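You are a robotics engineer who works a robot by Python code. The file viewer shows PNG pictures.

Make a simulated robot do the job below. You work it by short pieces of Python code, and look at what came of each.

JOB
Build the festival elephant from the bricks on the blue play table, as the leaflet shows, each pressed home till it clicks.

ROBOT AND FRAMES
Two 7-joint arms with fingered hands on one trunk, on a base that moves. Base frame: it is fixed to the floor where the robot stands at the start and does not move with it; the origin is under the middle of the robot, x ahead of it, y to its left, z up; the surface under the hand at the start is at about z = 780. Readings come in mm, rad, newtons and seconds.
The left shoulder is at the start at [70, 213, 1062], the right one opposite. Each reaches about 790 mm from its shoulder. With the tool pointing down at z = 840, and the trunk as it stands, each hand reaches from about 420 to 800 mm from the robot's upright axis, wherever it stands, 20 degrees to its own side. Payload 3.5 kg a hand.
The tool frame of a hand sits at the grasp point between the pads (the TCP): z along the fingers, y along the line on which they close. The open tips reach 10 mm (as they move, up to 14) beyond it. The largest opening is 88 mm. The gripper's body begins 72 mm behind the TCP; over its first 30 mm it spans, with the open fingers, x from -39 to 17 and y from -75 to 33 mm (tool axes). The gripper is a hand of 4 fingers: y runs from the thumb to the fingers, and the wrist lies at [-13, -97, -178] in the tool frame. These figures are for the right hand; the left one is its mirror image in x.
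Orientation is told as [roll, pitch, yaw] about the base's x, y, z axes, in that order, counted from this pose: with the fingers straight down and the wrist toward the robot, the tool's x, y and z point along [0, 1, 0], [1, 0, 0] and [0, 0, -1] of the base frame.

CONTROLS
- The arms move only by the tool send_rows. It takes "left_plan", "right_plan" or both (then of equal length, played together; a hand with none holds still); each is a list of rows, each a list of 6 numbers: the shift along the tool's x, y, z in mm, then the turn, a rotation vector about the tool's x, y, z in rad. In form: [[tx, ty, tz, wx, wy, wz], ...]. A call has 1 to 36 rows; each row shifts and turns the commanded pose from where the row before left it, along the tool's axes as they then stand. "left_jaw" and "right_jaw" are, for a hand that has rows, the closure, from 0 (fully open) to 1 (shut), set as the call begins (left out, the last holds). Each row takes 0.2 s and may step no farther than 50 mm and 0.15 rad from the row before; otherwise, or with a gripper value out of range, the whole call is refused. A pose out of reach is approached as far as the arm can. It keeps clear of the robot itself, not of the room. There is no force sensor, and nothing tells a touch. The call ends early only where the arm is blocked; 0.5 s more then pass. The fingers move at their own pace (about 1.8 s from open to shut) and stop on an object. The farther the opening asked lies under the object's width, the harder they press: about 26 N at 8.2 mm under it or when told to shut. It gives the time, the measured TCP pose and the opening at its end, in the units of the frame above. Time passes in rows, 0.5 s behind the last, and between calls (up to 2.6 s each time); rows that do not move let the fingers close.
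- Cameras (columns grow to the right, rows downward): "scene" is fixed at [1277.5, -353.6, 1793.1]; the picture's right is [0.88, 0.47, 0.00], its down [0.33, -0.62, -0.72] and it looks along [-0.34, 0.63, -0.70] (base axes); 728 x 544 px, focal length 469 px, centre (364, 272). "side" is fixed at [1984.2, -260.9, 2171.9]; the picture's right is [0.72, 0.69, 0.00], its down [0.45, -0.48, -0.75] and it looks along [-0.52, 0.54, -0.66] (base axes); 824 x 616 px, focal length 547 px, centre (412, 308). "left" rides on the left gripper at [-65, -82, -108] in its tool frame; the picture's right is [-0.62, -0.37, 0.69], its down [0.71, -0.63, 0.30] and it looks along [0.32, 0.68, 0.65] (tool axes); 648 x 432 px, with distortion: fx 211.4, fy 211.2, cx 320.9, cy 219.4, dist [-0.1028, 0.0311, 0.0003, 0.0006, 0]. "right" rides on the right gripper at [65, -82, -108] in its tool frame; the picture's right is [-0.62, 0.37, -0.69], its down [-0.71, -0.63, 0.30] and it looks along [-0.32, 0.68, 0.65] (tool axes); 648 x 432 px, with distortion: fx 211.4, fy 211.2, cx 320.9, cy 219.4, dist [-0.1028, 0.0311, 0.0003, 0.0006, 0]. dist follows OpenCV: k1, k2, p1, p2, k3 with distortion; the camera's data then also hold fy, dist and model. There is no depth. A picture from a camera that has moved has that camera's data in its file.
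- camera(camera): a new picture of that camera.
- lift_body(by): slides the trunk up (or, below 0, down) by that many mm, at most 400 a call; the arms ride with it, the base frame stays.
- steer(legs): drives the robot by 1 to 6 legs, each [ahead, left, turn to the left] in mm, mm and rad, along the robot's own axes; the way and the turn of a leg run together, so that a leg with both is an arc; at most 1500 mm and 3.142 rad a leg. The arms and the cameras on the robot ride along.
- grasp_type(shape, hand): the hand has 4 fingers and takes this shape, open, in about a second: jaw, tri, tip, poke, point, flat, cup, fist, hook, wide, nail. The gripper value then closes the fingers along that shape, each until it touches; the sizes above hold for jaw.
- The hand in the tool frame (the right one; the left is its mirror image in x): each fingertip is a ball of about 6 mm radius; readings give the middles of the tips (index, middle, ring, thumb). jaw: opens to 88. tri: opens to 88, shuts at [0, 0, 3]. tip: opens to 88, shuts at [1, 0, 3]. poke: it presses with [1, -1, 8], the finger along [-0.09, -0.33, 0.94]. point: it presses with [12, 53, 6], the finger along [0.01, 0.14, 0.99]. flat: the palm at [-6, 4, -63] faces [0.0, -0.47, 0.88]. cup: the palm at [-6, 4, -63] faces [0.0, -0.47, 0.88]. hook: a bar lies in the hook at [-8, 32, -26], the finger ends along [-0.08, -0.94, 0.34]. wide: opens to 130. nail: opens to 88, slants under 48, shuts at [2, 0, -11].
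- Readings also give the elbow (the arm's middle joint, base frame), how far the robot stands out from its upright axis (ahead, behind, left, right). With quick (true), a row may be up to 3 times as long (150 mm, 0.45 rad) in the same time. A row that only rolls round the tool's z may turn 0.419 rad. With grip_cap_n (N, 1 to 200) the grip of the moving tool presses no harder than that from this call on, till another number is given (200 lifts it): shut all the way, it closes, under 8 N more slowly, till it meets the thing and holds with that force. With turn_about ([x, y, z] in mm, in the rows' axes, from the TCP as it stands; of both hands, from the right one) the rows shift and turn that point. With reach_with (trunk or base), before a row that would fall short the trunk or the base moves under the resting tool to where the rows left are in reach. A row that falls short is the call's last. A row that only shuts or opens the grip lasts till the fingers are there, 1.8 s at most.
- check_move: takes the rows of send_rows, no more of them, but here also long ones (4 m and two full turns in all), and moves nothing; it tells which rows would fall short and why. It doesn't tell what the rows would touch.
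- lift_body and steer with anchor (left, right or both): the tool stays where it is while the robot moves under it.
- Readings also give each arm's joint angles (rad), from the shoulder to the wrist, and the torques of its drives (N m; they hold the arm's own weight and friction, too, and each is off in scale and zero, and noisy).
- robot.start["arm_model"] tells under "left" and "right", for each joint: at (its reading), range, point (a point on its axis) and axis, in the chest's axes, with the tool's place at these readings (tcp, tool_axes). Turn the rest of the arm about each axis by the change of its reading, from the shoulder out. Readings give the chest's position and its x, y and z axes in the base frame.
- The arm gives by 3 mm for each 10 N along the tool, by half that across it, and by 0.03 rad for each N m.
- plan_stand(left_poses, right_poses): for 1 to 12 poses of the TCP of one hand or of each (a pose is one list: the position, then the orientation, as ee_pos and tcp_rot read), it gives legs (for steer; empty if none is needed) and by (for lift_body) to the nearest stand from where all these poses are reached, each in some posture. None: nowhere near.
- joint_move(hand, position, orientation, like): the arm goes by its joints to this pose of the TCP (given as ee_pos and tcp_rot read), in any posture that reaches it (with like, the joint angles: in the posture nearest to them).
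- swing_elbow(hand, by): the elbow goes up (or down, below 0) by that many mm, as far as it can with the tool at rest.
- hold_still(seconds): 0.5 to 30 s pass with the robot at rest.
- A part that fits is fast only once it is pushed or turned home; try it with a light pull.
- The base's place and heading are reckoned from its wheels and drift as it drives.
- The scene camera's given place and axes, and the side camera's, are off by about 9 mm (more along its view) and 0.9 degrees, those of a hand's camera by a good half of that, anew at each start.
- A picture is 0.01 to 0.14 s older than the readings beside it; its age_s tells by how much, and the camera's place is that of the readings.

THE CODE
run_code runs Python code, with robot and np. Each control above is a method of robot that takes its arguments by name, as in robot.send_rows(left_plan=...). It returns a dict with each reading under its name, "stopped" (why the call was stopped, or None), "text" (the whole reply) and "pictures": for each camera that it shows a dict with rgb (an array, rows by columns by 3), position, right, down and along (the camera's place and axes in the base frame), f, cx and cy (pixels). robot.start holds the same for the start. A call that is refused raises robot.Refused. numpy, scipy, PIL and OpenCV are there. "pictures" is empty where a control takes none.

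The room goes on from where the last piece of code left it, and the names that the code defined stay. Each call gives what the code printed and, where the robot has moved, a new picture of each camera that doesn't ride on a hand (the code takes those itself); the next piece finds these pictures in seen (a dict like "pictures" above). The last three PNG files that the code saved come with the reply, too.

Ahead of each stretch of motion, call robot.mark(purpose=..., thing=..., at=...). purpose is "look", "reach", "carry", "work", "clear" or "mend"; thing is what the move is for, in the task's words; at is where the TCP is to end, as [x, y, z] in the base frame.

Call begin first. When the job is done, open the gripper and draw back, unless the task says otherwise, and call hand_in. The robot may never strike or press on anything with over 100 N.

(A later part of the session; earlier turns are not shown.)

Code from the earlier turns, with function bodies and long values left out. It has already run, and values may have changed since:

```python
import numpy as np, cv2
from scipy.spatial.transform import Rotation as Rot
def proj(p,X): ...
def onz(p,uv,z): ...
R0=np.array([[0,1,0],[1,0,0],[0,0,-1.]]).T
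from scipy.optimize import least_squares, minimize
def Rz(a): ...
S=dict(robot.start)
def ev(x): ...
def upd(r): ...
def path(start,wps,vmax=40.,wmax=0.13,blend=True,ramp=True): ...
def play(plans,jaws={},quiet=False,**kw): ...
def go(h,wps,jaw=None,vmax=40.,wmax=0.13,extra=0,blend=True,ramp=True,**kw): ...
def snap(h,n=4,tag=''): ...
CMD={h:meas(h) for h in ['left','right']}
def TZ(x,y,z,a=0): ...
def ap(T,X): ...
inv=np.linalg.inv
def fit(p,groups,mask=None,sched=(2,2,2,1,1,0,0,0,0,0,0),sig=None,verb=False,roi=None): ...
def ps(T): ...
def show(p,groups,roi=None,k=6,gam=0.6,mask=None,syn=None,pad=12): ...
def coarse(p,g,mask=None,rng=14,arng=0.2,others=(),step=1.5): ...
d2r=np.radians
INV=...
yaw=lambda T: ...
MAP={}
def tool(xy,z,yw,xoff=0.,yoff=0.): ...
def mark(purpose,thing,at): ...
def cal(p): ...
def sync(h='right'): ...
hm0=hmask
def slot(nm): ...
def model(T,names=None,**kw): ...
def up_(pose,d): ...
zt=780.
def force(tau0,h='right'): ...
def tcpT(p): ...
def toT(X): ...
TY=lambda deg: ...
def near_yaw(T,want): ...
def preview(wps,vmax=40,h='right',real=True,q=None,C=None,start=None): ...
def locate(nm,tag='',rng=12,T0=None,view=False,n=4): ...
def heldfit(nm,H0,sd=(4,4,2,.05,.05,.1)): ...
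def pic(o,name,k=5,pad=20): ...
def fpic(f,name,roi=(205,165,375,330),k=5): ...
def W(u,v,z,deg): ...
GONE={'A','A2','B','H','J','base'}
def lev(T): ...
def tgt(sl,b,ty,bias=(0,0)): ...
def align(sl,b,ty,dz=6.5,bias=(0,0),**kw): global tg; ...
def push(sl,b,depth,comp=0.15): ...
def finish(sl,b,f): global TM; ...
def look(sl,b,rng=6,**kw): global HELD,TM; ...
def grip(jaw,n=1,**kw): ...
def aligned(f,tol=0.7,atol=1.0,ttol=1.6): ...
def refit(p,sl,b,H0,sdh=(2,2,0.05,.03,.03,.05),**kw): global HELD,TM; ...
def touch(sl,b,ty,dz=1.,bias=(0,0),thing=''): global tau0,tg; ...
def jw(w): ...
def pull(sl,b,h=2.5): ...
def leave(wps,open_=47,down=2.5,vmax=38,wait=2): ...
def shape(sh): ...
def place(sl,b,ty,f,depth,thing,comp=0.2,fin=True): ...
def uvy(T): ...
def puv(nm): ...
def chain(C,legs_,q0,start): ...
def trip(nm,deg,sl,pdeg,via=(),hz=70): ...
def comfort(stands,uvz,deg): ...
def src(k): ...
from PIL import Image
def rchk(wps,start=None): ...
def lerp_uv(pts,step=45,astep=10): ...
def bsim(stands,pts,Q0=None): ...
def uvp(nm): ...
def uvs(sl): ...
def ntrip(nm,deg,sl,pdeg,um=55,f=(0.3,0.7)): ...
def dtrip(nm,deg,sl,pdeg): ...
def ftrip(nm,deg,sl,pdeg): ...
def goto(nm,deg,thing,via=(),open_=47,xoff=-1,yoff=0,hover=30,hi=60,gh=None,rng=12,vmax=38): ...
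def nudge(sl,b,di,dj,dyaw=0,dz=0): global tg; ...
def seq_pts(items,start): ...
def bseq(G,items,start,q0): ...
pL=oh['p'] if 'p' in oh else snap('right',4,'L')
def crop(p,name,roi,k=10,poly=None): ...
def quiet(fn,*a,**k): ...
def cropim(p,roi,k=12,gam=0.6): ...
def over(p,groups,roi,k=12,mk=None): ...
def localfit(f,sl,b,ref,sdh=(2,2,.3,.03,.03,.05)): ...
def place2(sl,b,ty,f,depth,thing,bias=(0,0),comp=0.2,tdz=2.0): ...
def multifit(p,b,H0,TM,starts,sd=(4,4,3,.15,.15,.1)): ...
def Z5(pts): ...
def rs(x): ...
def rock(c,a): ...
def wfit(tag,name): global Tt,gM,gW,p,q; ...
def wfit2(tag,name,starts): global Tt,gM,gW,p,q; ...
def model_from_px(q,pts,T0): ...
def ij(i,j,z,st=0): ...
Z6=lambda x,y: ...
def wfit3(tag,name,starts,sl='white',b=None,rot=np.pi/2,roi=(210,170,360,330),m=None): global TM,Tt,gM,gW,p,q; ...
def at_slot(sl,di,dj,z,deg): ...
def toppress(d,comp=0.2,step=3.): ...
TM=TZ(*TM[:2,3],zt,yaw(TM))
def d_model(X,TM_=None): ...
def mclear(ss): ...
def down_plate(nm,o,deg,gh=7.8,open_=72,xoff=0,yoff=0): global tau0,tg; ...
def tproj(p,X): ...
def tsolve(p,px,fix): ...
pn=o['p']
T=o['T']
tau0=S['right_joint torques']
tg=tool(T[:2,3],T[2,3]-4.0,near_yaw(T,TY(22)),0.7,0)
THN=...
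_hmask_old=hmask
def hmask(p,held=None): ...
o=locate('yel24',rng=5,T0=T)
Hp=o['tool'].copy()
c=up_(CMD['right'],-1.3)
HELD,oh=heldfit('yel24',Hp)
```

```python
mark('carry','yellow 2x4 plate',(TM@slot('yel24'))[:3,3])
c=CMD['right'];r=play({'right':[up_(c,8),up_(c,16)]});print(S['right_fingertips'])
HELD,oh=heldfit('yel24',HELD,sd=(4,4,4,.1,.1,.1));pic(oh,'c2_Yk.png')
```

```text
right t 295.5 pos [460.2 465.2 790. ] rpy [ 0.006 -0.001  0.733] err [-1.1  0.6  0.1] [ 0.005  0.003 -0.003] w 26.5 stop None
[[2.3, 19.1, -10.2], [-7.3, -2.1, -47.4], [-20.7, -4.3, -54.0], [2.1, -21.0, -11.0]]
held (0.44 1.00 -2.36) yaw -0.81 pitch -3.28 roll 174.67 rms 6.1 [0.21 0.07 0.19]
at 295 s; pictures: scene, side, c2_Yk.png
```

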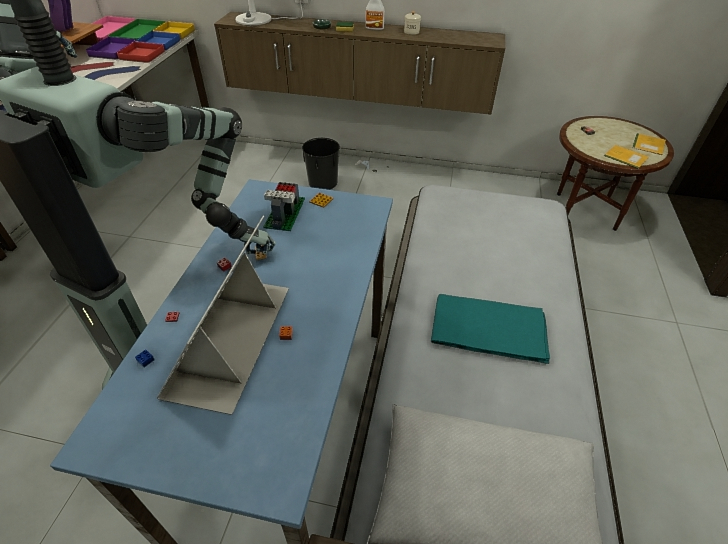

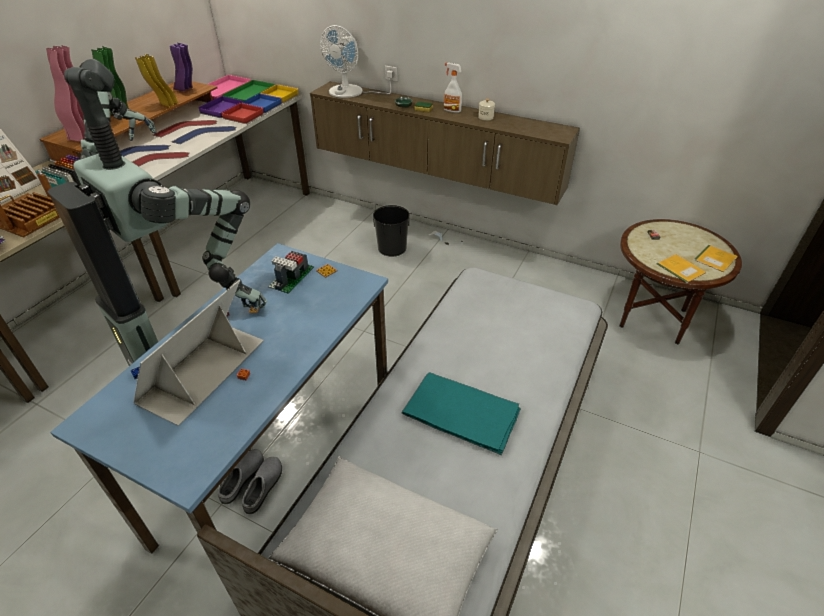

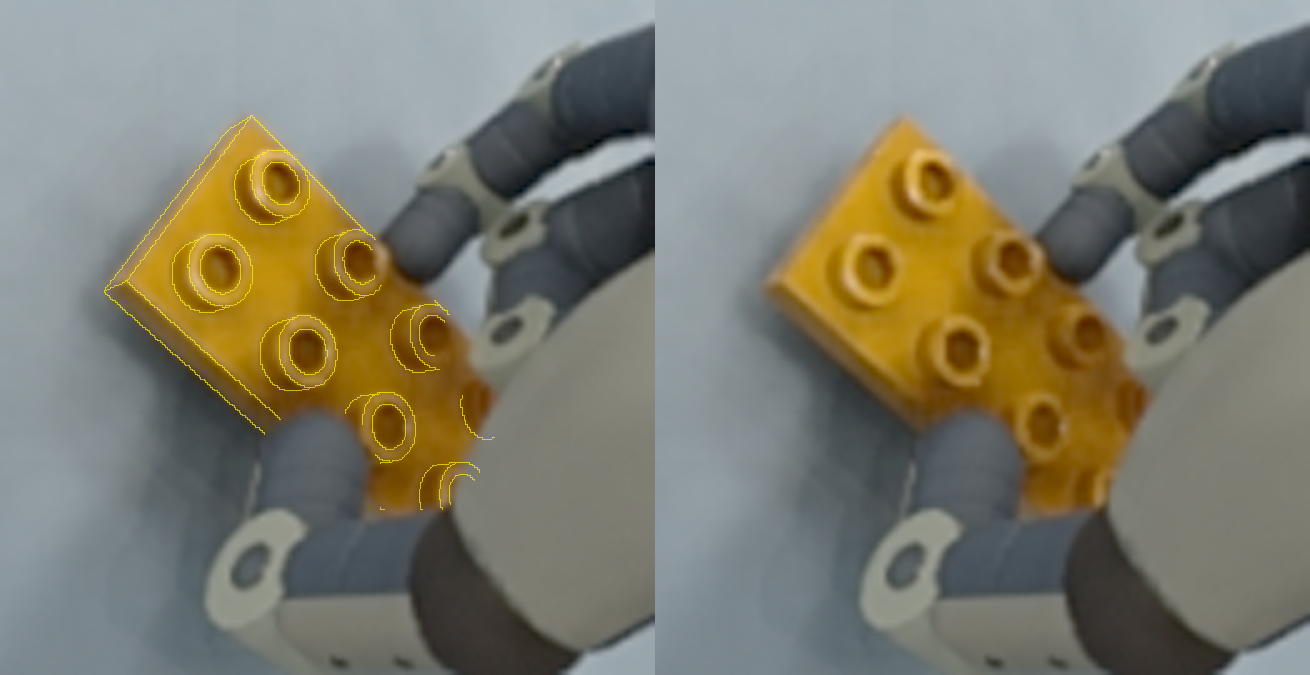

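```python
r=robot.hold_still(seconds=2);upd(r);print(S['right_fingertips'],S['right_width'])
HELD,oh=heldfit('yel24',HELD,sd=(4,4,4,.1,.1,.1));pic(oh,'c2_Yl.png')
```

```text
[[2.3, 19.1, -10.2], [-7.3, -2.1, -47.4], [-20.7, -4.3, -54.0], [2.1, -21.0, -11.0]] 26.5
held (0.43 1.01 -2.35) yaw -0.81 pitch -3.28 roll 174.66 rms 6.4 [0.21 0.07 0.19]
at 297 s; pictures: scene, side, c2_Yl.png
```

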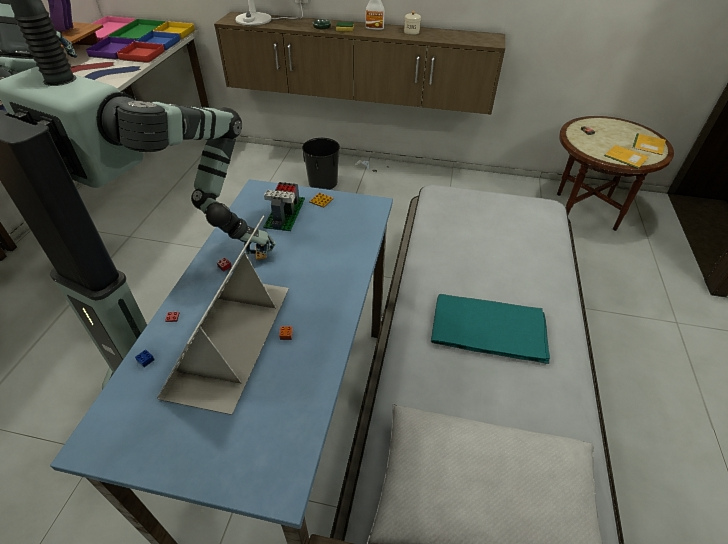

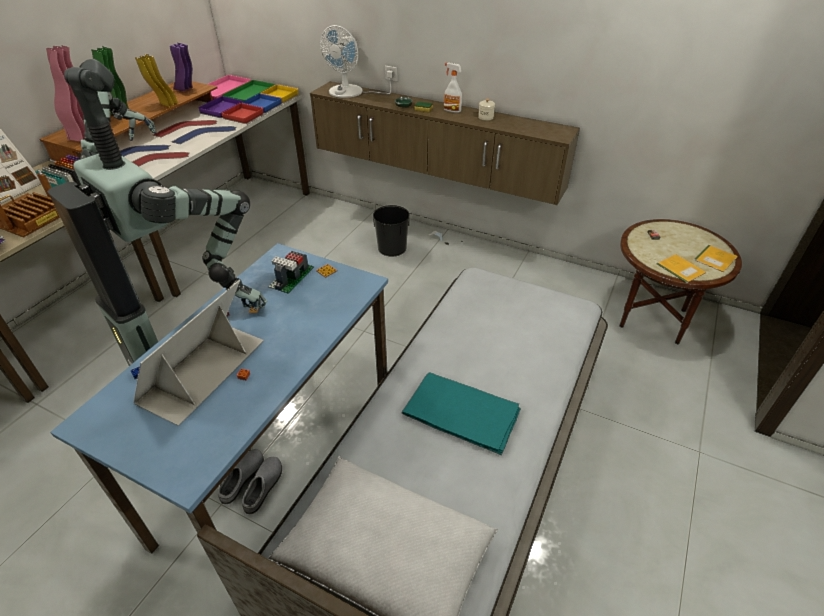

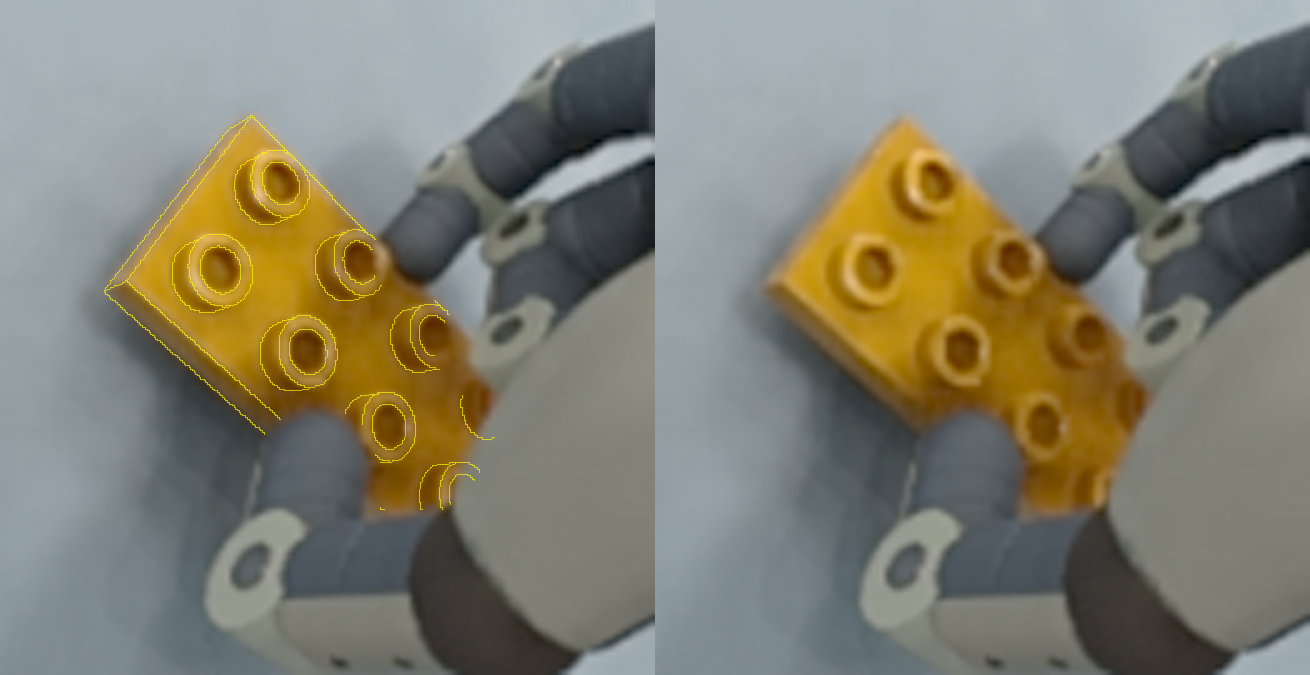

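```python
bH=INV['yel24'][0];GONE.add('yel24')
def carry2(sl,b,ty,via,thing,dz=12,hi=45,off=(0,0),lift=40,vmax=32):
    global tg
    tg=tgt(sl,b,ty);t2=tgt(sl,b,ty,off);sync();wp=[up_(CMD['right'],lift)]+list(via)+[up_(t2,hi),up_(t2,dz)];ss=preview(wp,vmax)
    if not ss[0].get('ok',True): print('NOT MOVING');return None
    mark('carry',thing,tg[0]);r=go('right',wp,vmax=vmax);print(S['right_joint angles'],S['right_width'])
    return look(sl,b,sdh=(2,2,1.5,.05,.05,.05))
f=carry2('yel24',bH,TY(92),[W(208,810,908,50)],'yellow 2x4 plate',dz=13,hi=48,off=(-5,0),lift=45)
if f: fpic(f,'c2_Ym.png')
```

```text
rows 13 e 0 leaf 51 self 44 q [ 1.89  0.16 -0.27  1.71 -0.51  0.29 -0.49] q4max 2.42 worst leaf (51, 7) lowest arm z 943
every row is in reach
right t 300.6 pos [375.3 713.7 871.6] rpy [0.052 0.089 1.926] err [ 0.3 -0.7 -1.3] [ 0.001 -0.001 -0.   ] w 23.3 stop None
[1.869, 0.113, -0.323, 1.705, -0.567, 0.316, -0.459] 23.3
model (388.08 678.43 780.50) yaw -68.24 pitch 0.13 roll 0.04 [0.05 0.04 0.04] rms 7.5 last 0.34
held (2.27 1.17 -2.22) yaw -1.73 pitch 0.38 roll -179.12 [0.12 0.4  0.45]
brick vs slot: di -7.52 dj -0.84 dz 11.10 yaw 0.00 tilt i -3.53 j -6.02
at 302 s; pictures: scene, side, c2_Ym.png
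```

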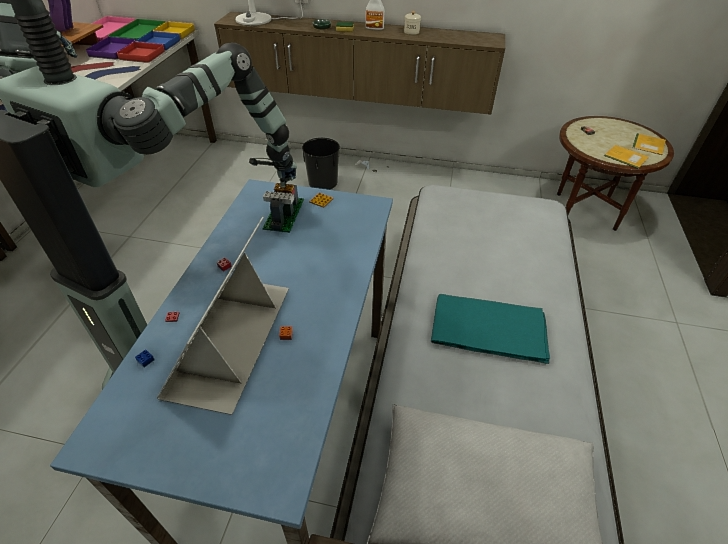

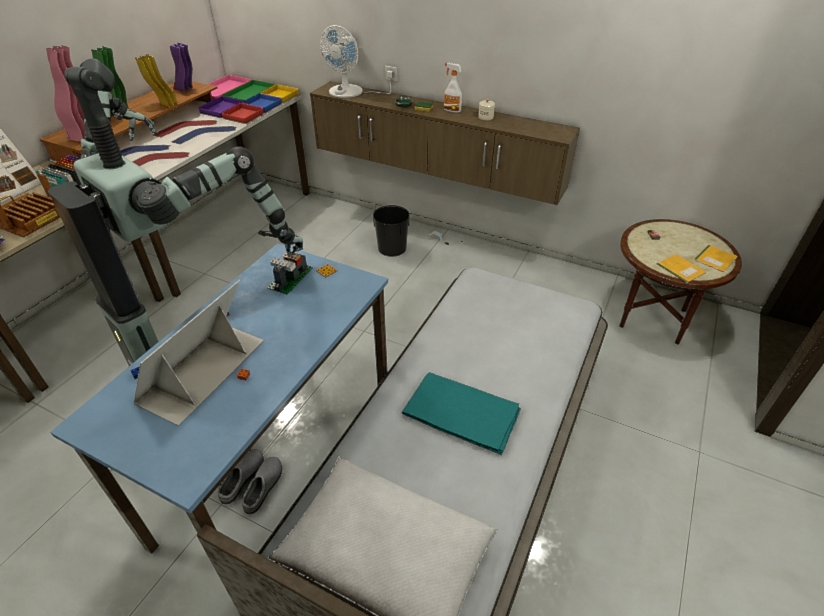

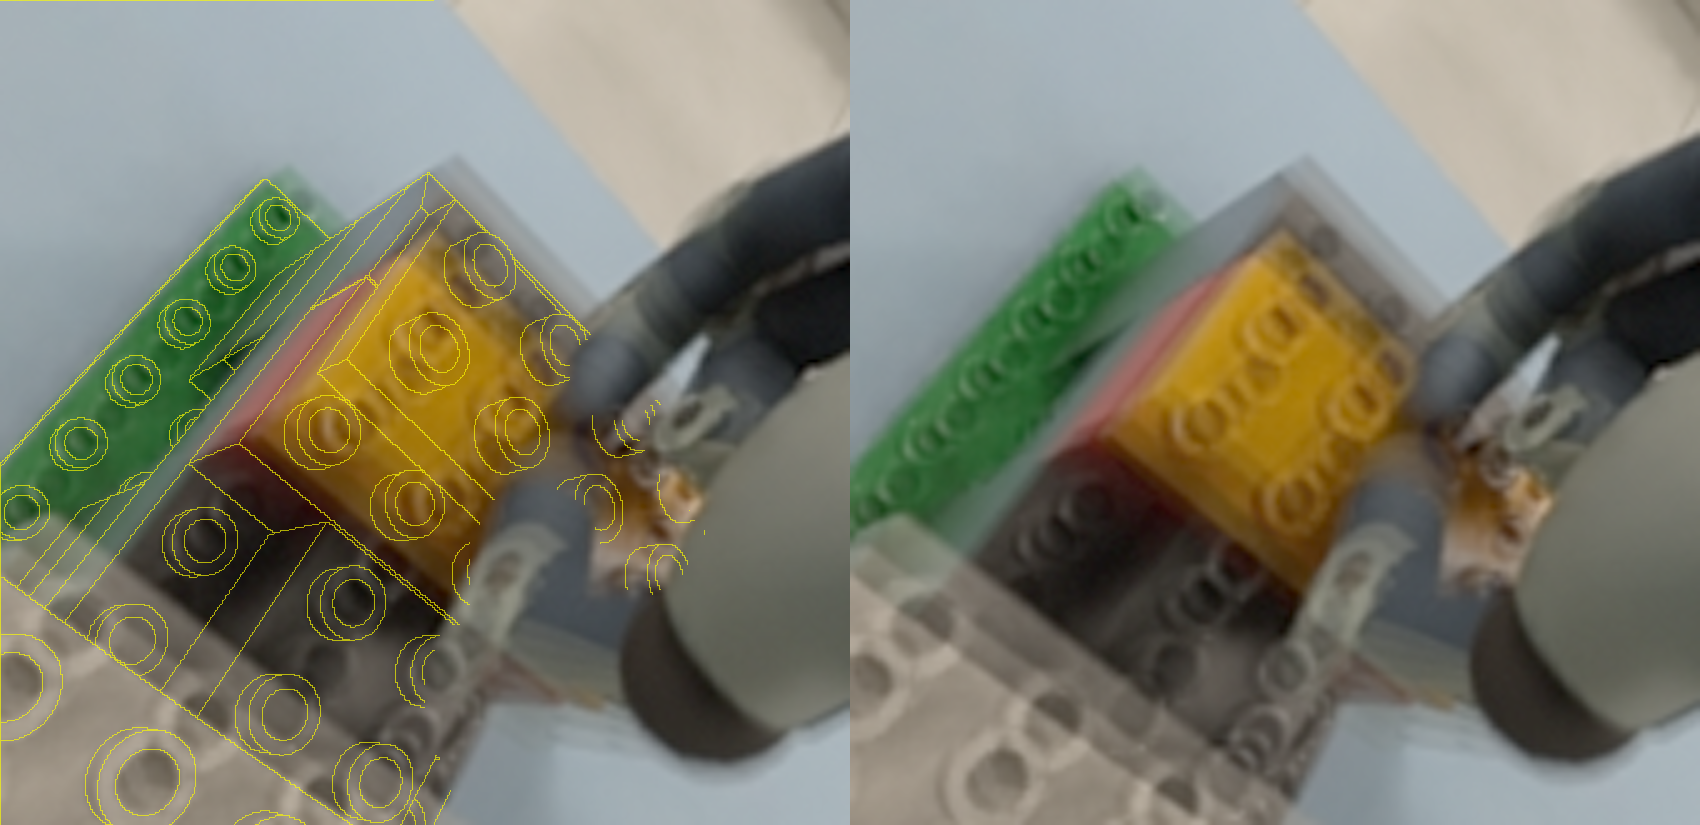

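```python
r=robot.hold_still(seconds=0.5);upd(r);print(S['right_fingertips'],S['right_width'],S['right_ee_pos'])
p=snap('right',6,'drop');Image.fromarray(cropim(p,(190,150,420,370),5,0.7)).save('c2_Yn.png')
pS=snap('scene',6,'m');pD=snap('side',6,'m')
Image.fromarray(np.hstack([cropim(pS,(250,160,320,235),11,0.7),cropim(pD,(255,220,325,295),11,0.7)])).save('c2_Yn2.png')
```

```text
[[2.9, 2.7, -10.6], [-6.7, -2.4, -42.0], [-21.6, -6.2, -48.6], [1.8, -7.4, -12.1]] 0.3 [375.1, 713.8, 871.7]
at 302 s; pictures: scene, side, c2_Yn.png, c2_Yn2.png
```

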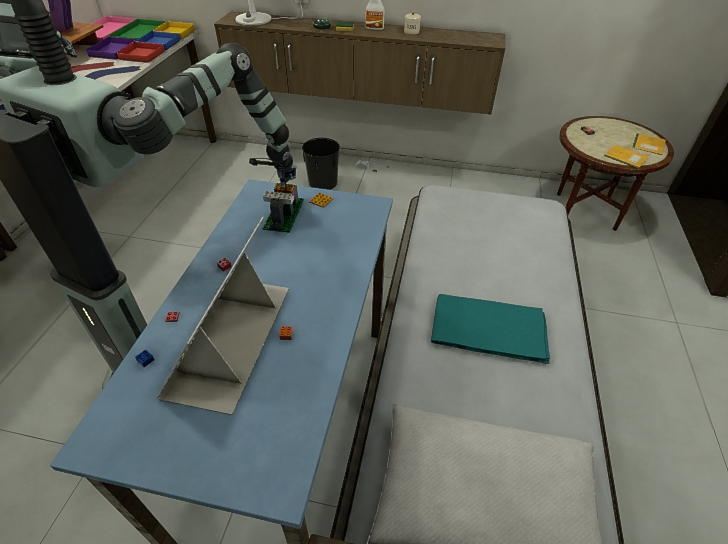

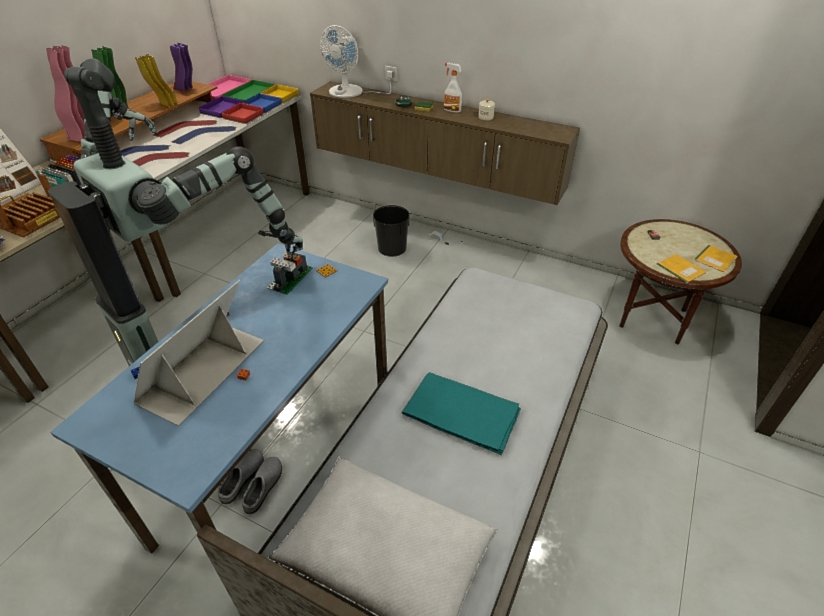

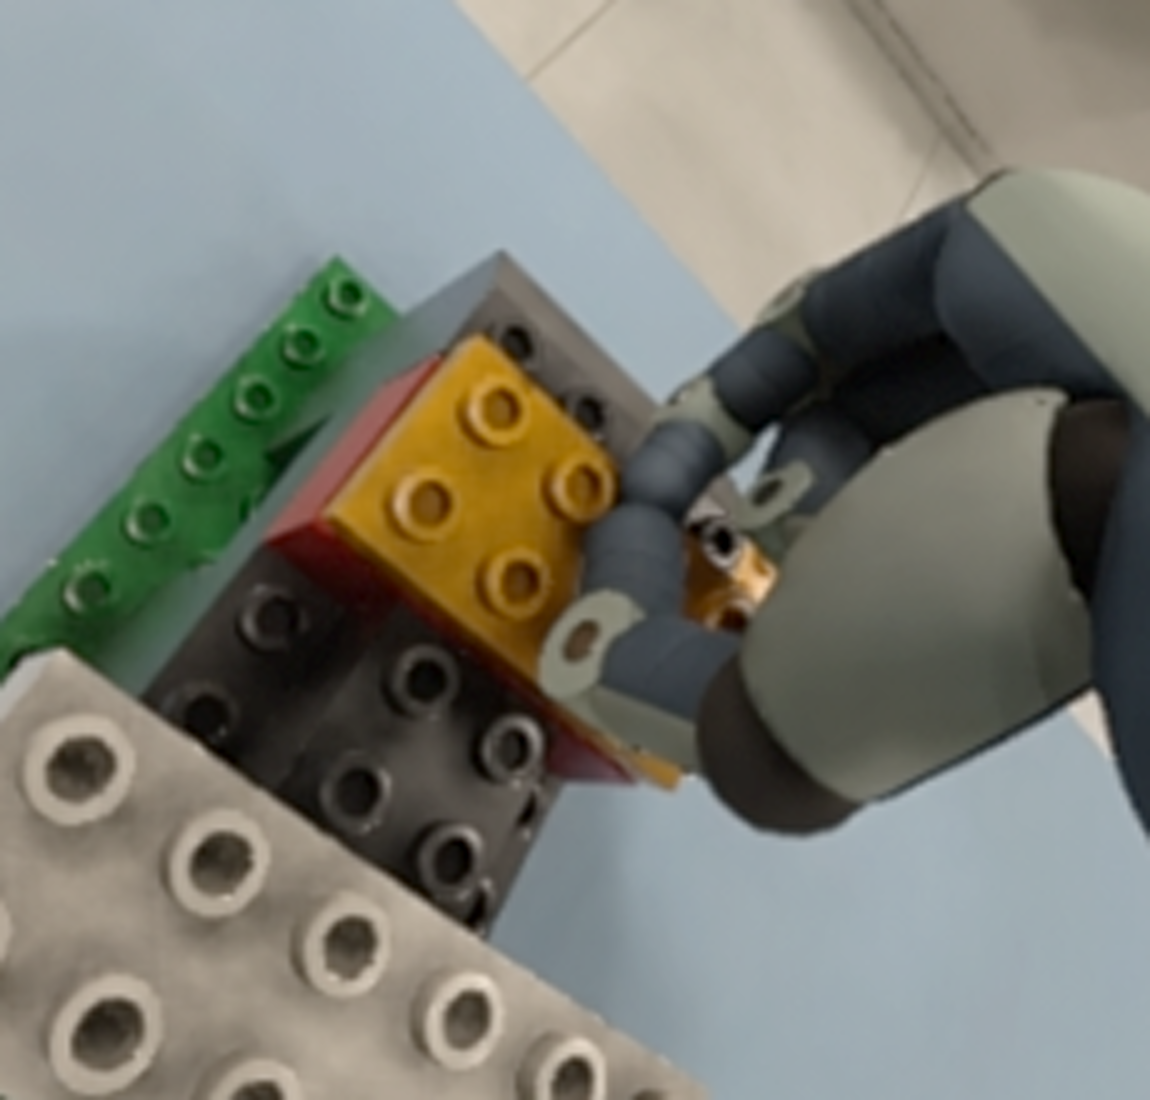

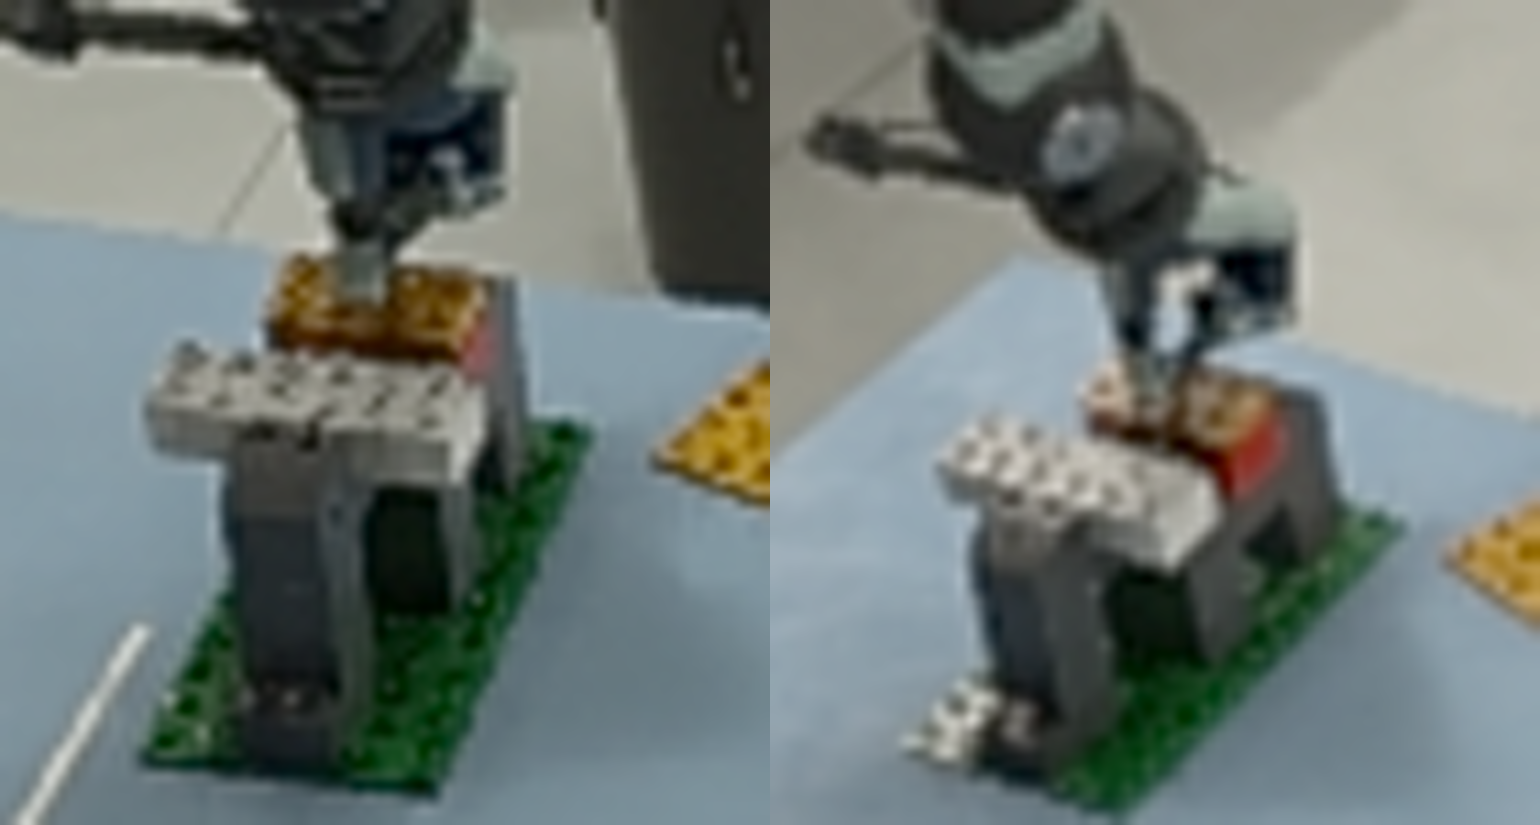

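```python
q=cal(p);Tt=tcpT(p)
Z5=lambda pts:np.array(pts,float)/5+[190,150]
mk=np.zeros((432,648),np.uint8);cv2.fillPoly(mk,[np.round(Z5([(615,480),(640,430),(680,390),(780,280),(1000,165),(1400,165),(1400,1000),(1090,700),(860,810),(790,840),(690,775),(545,700),(535,640),(580,590),(585,520)])).astype(np.int32)],1);mk=cv2.dilate(mk,np.ones((3,3),np.uint8));mk[:,430:]=1
gM=model(TM,sd=[10,10,3,.02,.02,.1]);gW=dict(b=[bH],T=TM@slot('yel24')@TZ(0,0,4,np.pi/2),sd=[5,5,3,.1,.1,.1])
coarse(q,gM,mk,rng=9,arng=0.05,others=[gW],step=1.);gW['T']=gM['T']@slot('yel24')@TZ(0,0,4,np.pi/2);coarse(q,gW,mk,rng=7,arng=0.08,others=[gM],step=1.)
for sc in ((1,1,1,0,0),(0,)*6): i=fit(q,[gM,gW],mk,sched=sc)
TM=gM['T'];D=inv(TM@slot('yel24'))@gW['T'];print('rms %.1f last %.2f'%(i['rms'],i['last']),ps(TM));print('in slot',D[:3,3].round(2),np.degrees(Rot.from_matrix(D[:3,:3]@Rz(-np.pi/2)).as_rotvec()).round(2))
print('tips in slot',ap(inv(TM@slot('yel24'))@Tt,np.array(S['right_fingertips'])).round(1).tolist(),toT(TM[:3,3]))
roi=(200,180,370,340);r2=show(q,[gM,gW],roi=roi,k=7,mask=mk);r2=r2[0] if isinstance(r2,(tuple,list)) else r2;Image.fromarray(r2.astype(np.uint8)).save('c2_Yo.png')
```

```text
rms 5.8 last 0.01 (387.89 677.96 780.64) yaw -68.08 pitch 0.11 roll -0.17
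in slot [-0.24  0.08  4.12] [0.13 8.59 0.01]
tips in slot [[-10.3, -1.0, 19.3], [-7.7, 10.0, 50.5], [-4.1, 25.1, 56.7], [-0.4, -0.1, 21.6]] [201.89919672 940.50793468 780.6380305 ]
at 302 s; pictures: c2_Yo.png
```

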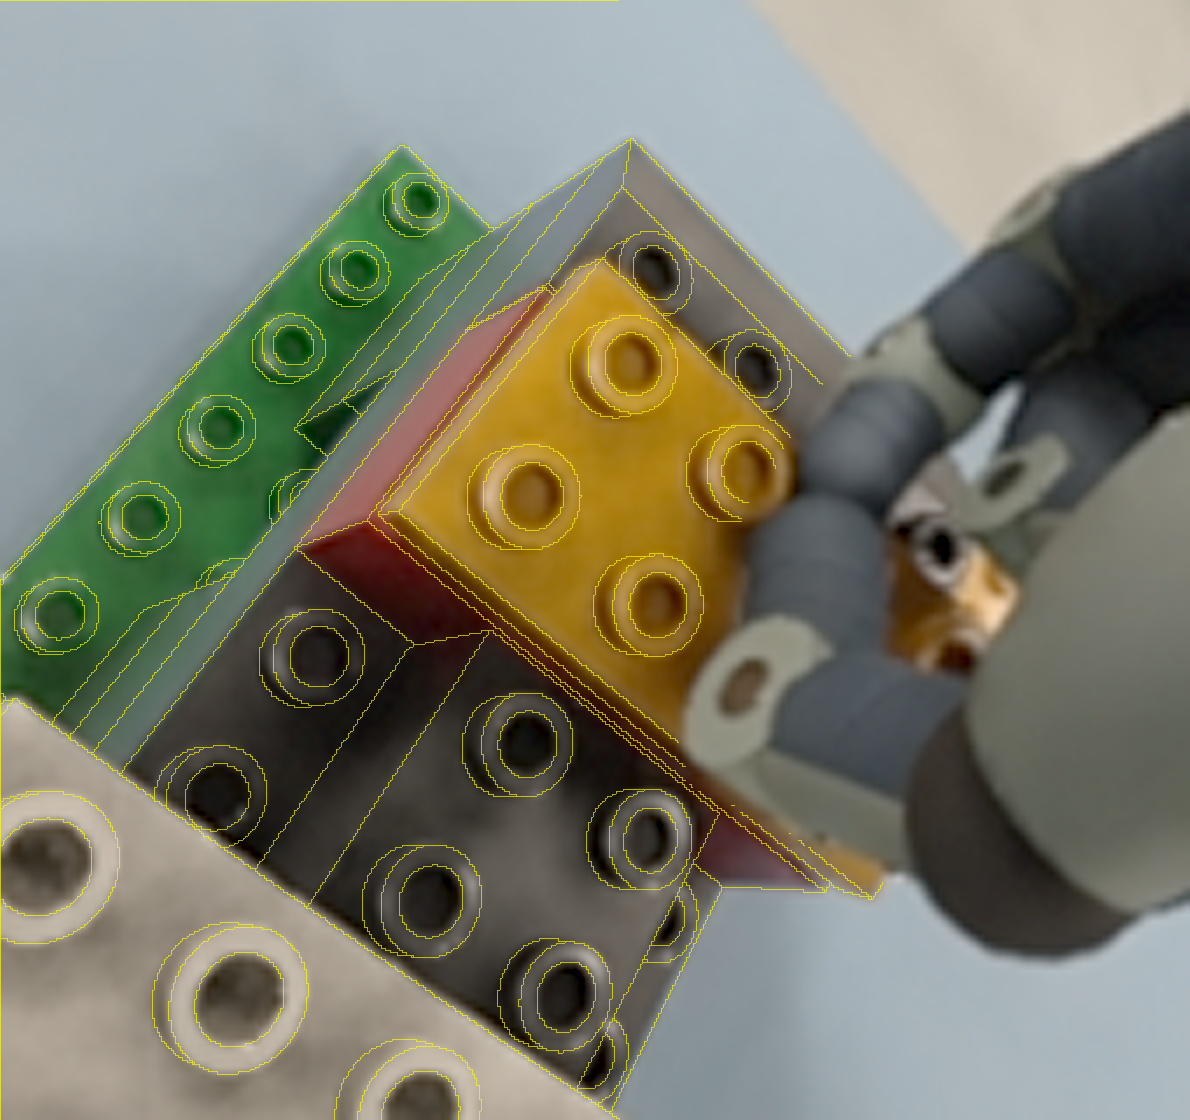

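```python
sync();c=CMD['right'];Ts=TM@slot('yel24')
h1=(np.r_[c[0][:2],Ts[2,3]+42],Rz(near_yaw(TM,TY(92)))@R0)
mark('clear','yellow 2x4 plate',h1[0]);r=play({'right':[up_(c,2),up_(c,7),up_(c,16)]+path(up_(c,16),[h1],12,0.06)},{'right':jw(10)})
shape('tri');sync()
h2=at_slot('yel24',0,0.5,27,2);wp=[up_(at_slot('yel24',0,0.5,27,2),14),h2];ss=preview(wp);print(mclear(ss))
D=wfit3('yrel','c2_Yp.png',[(0,3.4)],sl='yel24',roi=(190,180,360,340))
```

```text
right t 304.1 pos [375.6 714.4 906.3] rpy [-1.000e-03  9.000e-03  1.952e+00] err [0.5 0.6 1.5] [-0.008 -0.004 -0.001] w 11.8 stop None
tri 83.9 [[7.1, 48.6, 2.4], [-8.3, 45.2, 4.1], [-20.9, -5.8, -46.4], [0.8, -49.3, 1.3]]
rows 14 e 0 leaf 244 self 37 q [ 1.88 -0.13  0.16  1.65  0.75 -0.07  1.3 ] q4max 1.94 worst leaf (244, 23) lowest arm z 1028
every row is in reach
[21, 21, 21, 22, 22, 24, 25, 27, 27, 27, 27, 24, 18, 12]
rms 6.5 last 0.23 (387.96 677.72 782.28) yaw -68.08 pitch 0.09 roll -0.06
yel24 in slot [-1.05  2.96 -7.21] [ -5.56 -10.1    1.21]
tips in slot [[-55.8, -5.0, 39.2], [-52.4, 10.4, 37.6], [-1.5, 22.9, 88.2], [42.1, 1.3, 40.5]]
at 305 s; pictures: scene, side
```

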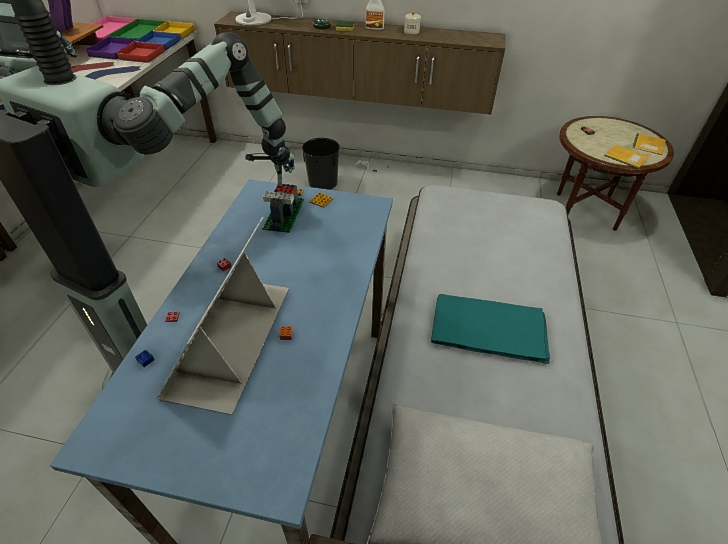

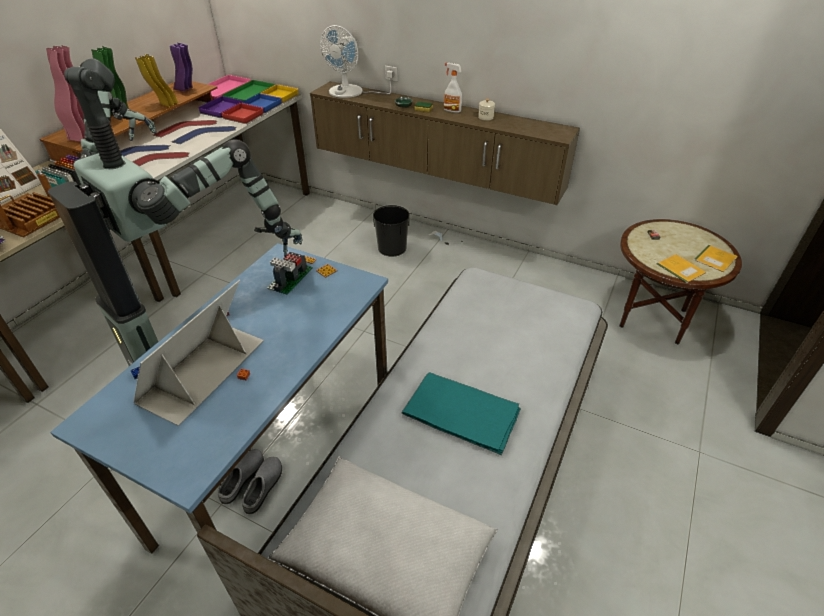

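```python
p=snap('right',5,'fell');Image.fromarray(cropim(p,(190,120,450,370),5,0.7)).save('c3_f1.png')
pS=snap('scene',8,'m');pD=snap('side',8,'m')
Image.fromarray(np.hstack([cropim(pS,(260,170,340,240),11,0.7),cropim(pD,(265,235,345,305),11,0.7)])).save('c3_f2.png')
```

```text
at 305 s; pictures: c3_f1.png, c3_f2.png
```

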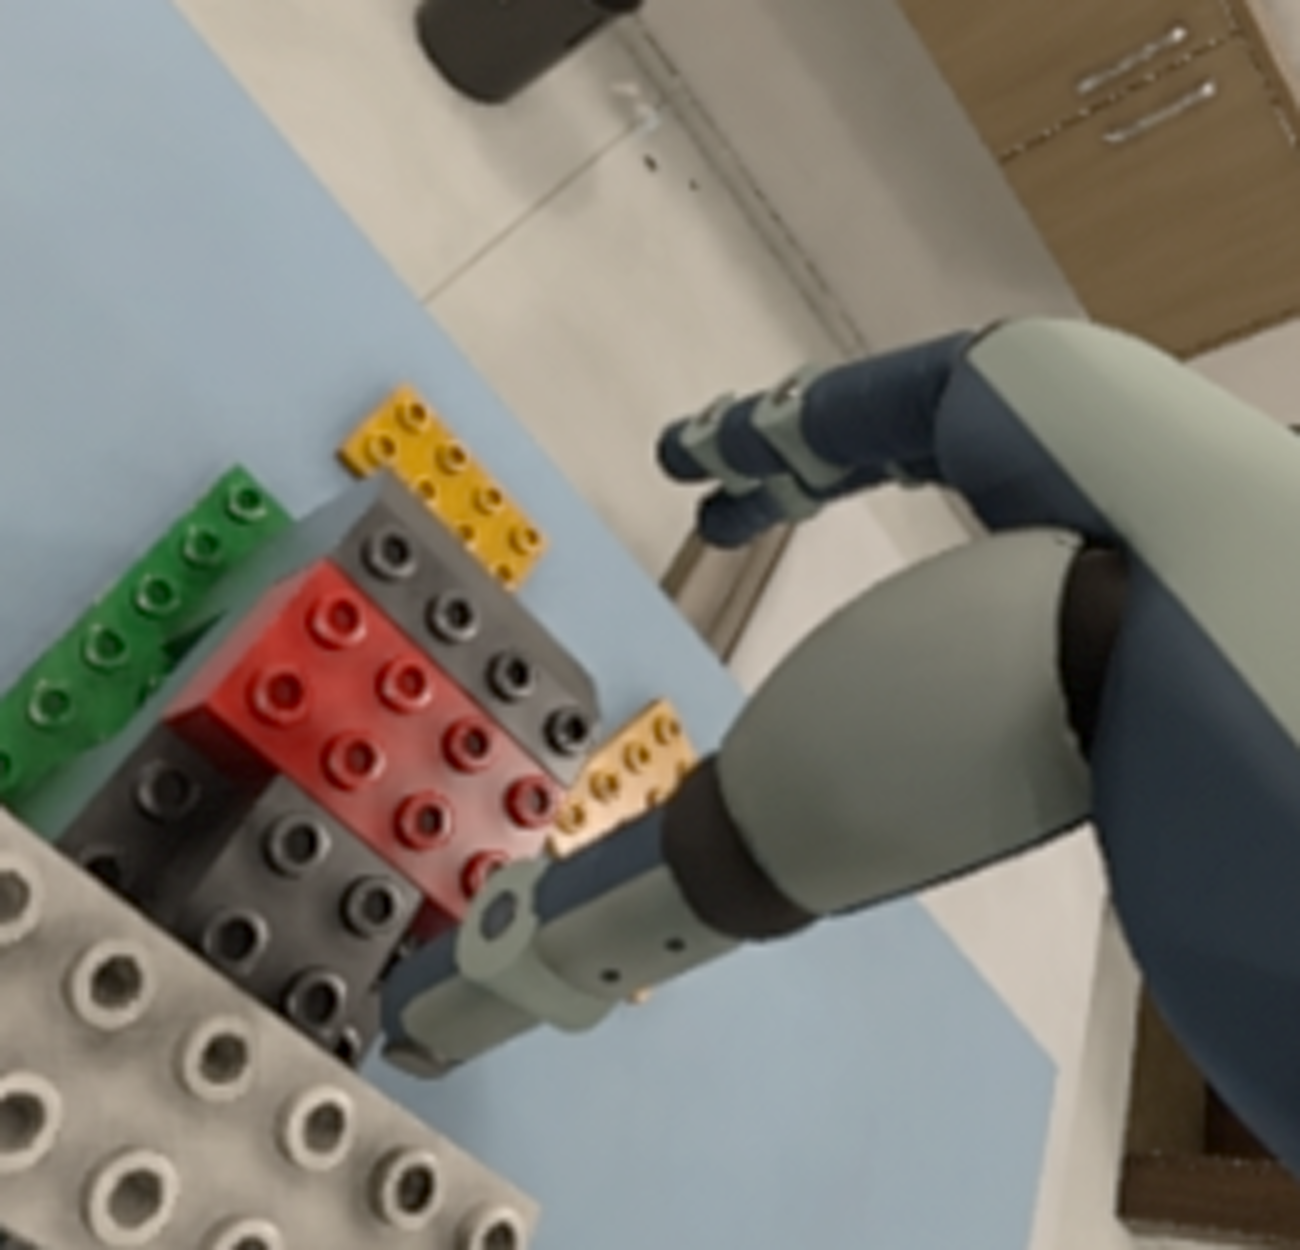

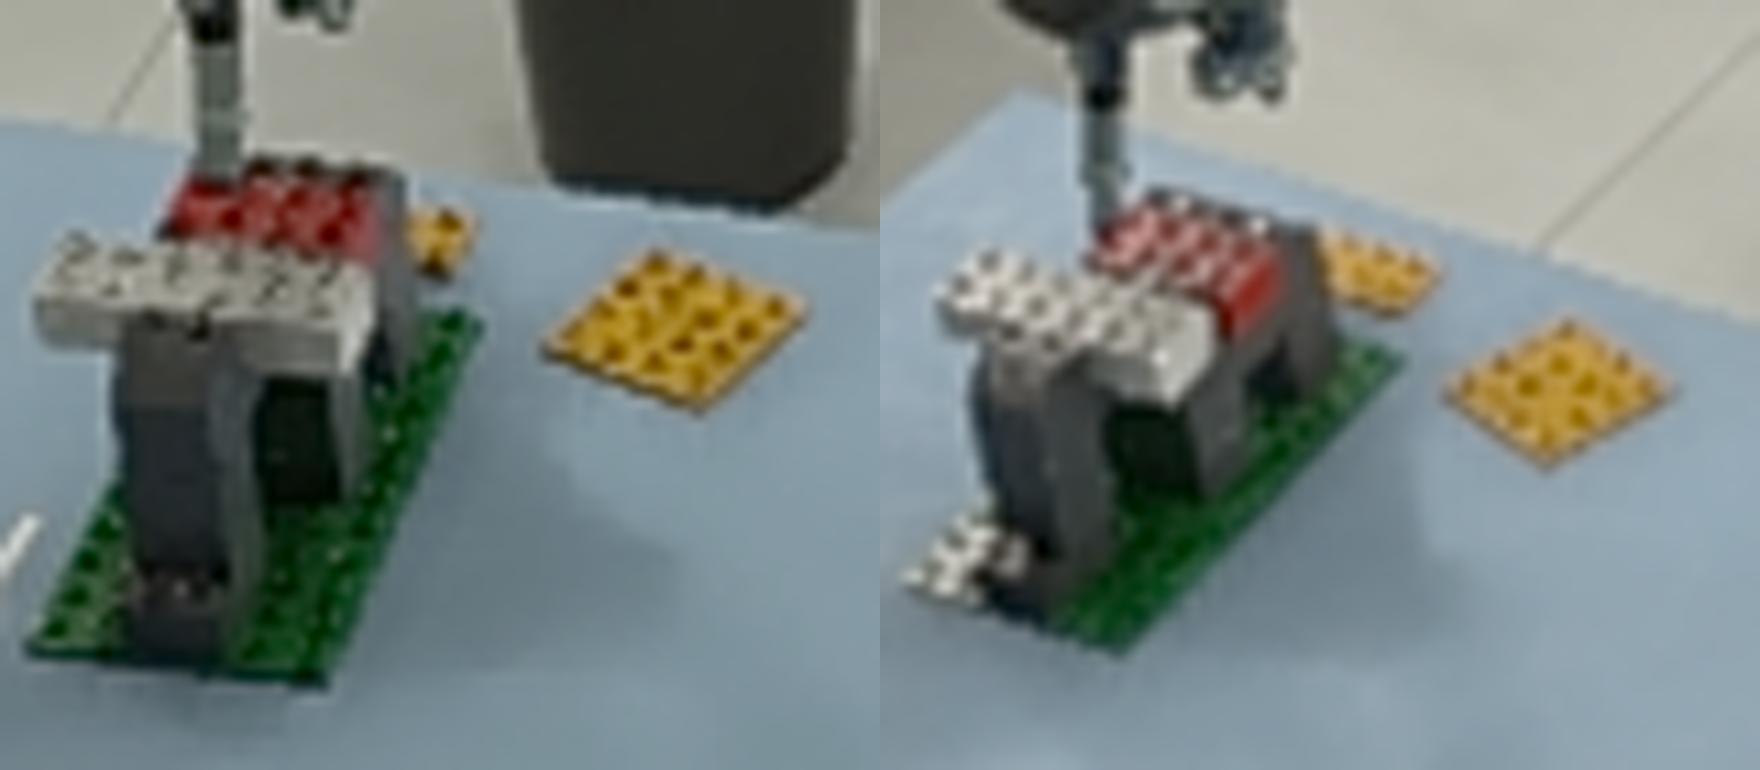

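```python
q=cal(p);m=hmask(p);GONE.discard('yel24')
Z5=lambda pts:np.array(pts,float)/5+[190,120]-0.4
px=Z5([(415,412),(456,455),(490,497),(527,538),(381,447)]);X=np.array([onz(q,a,zt+10.4) for a in px]);print(toT(X).round(1))
d=X[3]-X[0];a=np.arctan2(d[1],d[0]);cen=(X[1]+X[2])/2+np.array([np.sin(a),-np.cos(a),0])*7.9
gY=dict(b=[bH],T=TZ(cen[0],cen[1],zt,a),sd=[6,6,1.5,.01,.01,.1]);gM=model(TM,sd=[5,5,3,.02,.02,.05])
for sc in ((1,1,1,0,0),(0,)*5): i=fit(q,[gM,gY],m,sched=sc)
TM=gM['T'];MAP['yel24']=TZ(*gY['T'][:2,3],zt,yaw(gY['T']));print(i['rms'],toT(gY['T'][:3,3]).round(1),np.degrees(yaw(gY['T'])-TY(0)),'model',toT(TM[:3,3]).round(1))
print('left edge',toT(np.array([onz(q,a,TM[2,3]) for a in Z5([(170,0),(425,300),(660,585),(745,692),(1055,1068)])])).round(1).tolist())
a=uvp('yel24');b,z=uvs('yel24');ay=np.degrees(yaw(gY['T'])-TY(0));ay=(ay+90)%180-90
pts=[(*b,915,60),(*a,850,ay),(*a,789,ay),(110,1083,789,ay),(16,1094,787,45),(16,1094,830,45),(120,1020,905,20),(*b,905,2),(*b,868,2),(137,968,868,16)]
G=np.array([(u,v,d2r(hd),z) for u in (-190,-230,-270,-310,-350) for v in (680,740,800,860,920) for hd in (25,40,55,70) for z in (1150,1210,1273) if np.hypot(u-45,v-1065)>345])
sc,inf,Q=bsim(G,pts,Q0=np.array(S['right_joint angles']))
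for i in np.argsort(-sc)[:14]: print('  ',G[i,:2],round(np.degrees(G[i,2])),G[i,3],sc[i].round(2),inf[i].round(1),Q[i].round(1))
print('at 1273:');ix=np.where(G[:,3]==1273)[0]
for i in ix[np.argsort(-sc[ix])[:6]]: print('  ',G[i,:2],round(np.degrees(G[i,2])),G[i,3],sc[i].round(2),inf[i].round(1),Q[i].round(1))
```

```text
[[ 171.8 1082.7  790.4]
 [ 188.3 1083.8  790.4]
 [ 203.7 1083.1  790.4]
 [ 219.9 1083.5  790.4]
 [ 172.  1066.   790.4]]
6.150265131668918 [ 196.  1074.3  781.7] 1.729000391055467 model [201.9 940.3 782.3]
left edge [[43.4, 1118.6, 782.3], [151.1, 1120.9, 782.3], [269.7, 1120.2, 782.3], [319.9, 1118.5, 782.3], [555.1, 1115.3, 782.3]]
   [-350.  800.] 70 1273.0 0.3 [  0.  255.9  45.4   0.3] [ 1.8  0.3 -0.2  2.2  0.4  0.9  0.9]
   [-350.  740.] 70 1273.0 0.24 [0.000e+00 2.621e+02 3.830e+01 2.000e-01] [ 1.9  0.1 -0.1  2.1  0.5  0.6  1. ]
   [-350.  860.] 70 1273.0 0.23 [0.000e+00 2.489e+02 5.430e+01 2.000e-01] [ 1.8  0.5 -0.3  2.3  0.3  1.1  0.7]
   [-350.  920.] 55 1273.0 0.2 [0.00e+00 2.50e+02 3.34e+01 2.00e-01] [ 1.8  0.2 -0.2  2.3  0.2  1.   0.6]
   [-310.  800.] 70 1273.0 0.19 [0.000e+00 2.515e+02 3.210e+01 2.000e-01] [ 1.8  0.2 -0.   2.3  0.7  0.9  1.3]
   [-350.  680.] 70 1273.0 0.19 [0.000e+00 2.629e+02 3.350e+01 2.000e-01] [ 1.9  0.1 -0.1  1.9  0.5  0.4  1. ]
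   [-310.  740.] 70 1273.0 0.14 [0.000e+00 2.621e+02 2.690e+01 1.000e-01] [ 1.8  0.  -0.   2.1  0.6  0.6  1.2]
   [-310.  920.] 55 1273.0 0.12 [1.200e+00 2.436e+02 2.200e+01 1.000e-01] [1.7 0.4 0.1 2.3 0.9 1.1 1. ]
   [-350.  860.] 55 1273.0 0.11 [0.000e+00 2.557e+02 2.410e+01 1.000e-01] [ 1.8  0.1 -0.1  2.2  0.4  0.8  0.8]
   [-350.  800.] 70 1210.0 0.1 [0.000e+00 2.566e+02 2.090e+01 1.000e-01] [ 2.   0.1 -0.4  2.4  0.2  0.8  0.9]
   [-350.  860.] 55 1210.0 0.1 [0.000e+00 2.568e+02 1.790e+01 1.000e-01] [ 2.1  0.1 -0.1  2.3  0.3  0.8  0.7]
   [-270.  800.] 70 1273.0 0.1 [0.000e+00 2.453e+02 2.120e+01 1.000e-01] [1.7 0.  0.1 2.3 1.  0.8 1.6]
   [-350.  740.] 70 1210.0 0.1 [0.000e+00 2.614e+02 1.980e+01 1.000e-01] [ 2.1 -0.  -0.3  2.2  0.3  0.6  1. ]
   [-310.  740.] 70 1210.0 0.1 [0.000e+00 2.616e+02 1.800e+01 1.000e-01] [ 2.1 -0.  -0.1  2.3  0.5  0.6  1.1]
at 1273:
   [-350.  800.] 70 1273.0 0.3 [  0.  255.9  45.4   0.3] [ 1.8  0.3 -0.2  2.2  0.4  0.9  0.9]
   [-350.  740.] 70 1273.0 0.24 [0.000e+00 2.621e+02 3.830e+01 2.000e-01] [ 1.9  0.1 -0.1  2.1  0.5  0.6  1. ]
   [-350.  860.] 70 1273.0 0.23 [0.000e+00 2.489e+02 5.430e+01 2.000e-01] [ 1.8  0.5 -0.3  2.3  0.3  1.1  0.7]
   [-350.  920.] 55 1273.0 0.2 [0.00e+00 2.50e+02 3.34e+01 2.00e-01] [ 1.8  0.2 -0.2  2.3  0.2  1.   0.6]
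   [-310.  800.] 70 1273.0 0.19 [0.000e+00 2.515e+02 3.210e+01 2.000e-01] [ 1.8  0.2 -0.   2.3  0.7  0.9  1.3]
   [-350.  680.] 70 1273.0 0.19 [0.000e+00 2.629e+02 3.350e+01 2.000e-01] [ 1.9  0.1 -0.1  1.9  0.5  0.4  1. ]
at 305 s; pictures: none, as the robot has not moved
```

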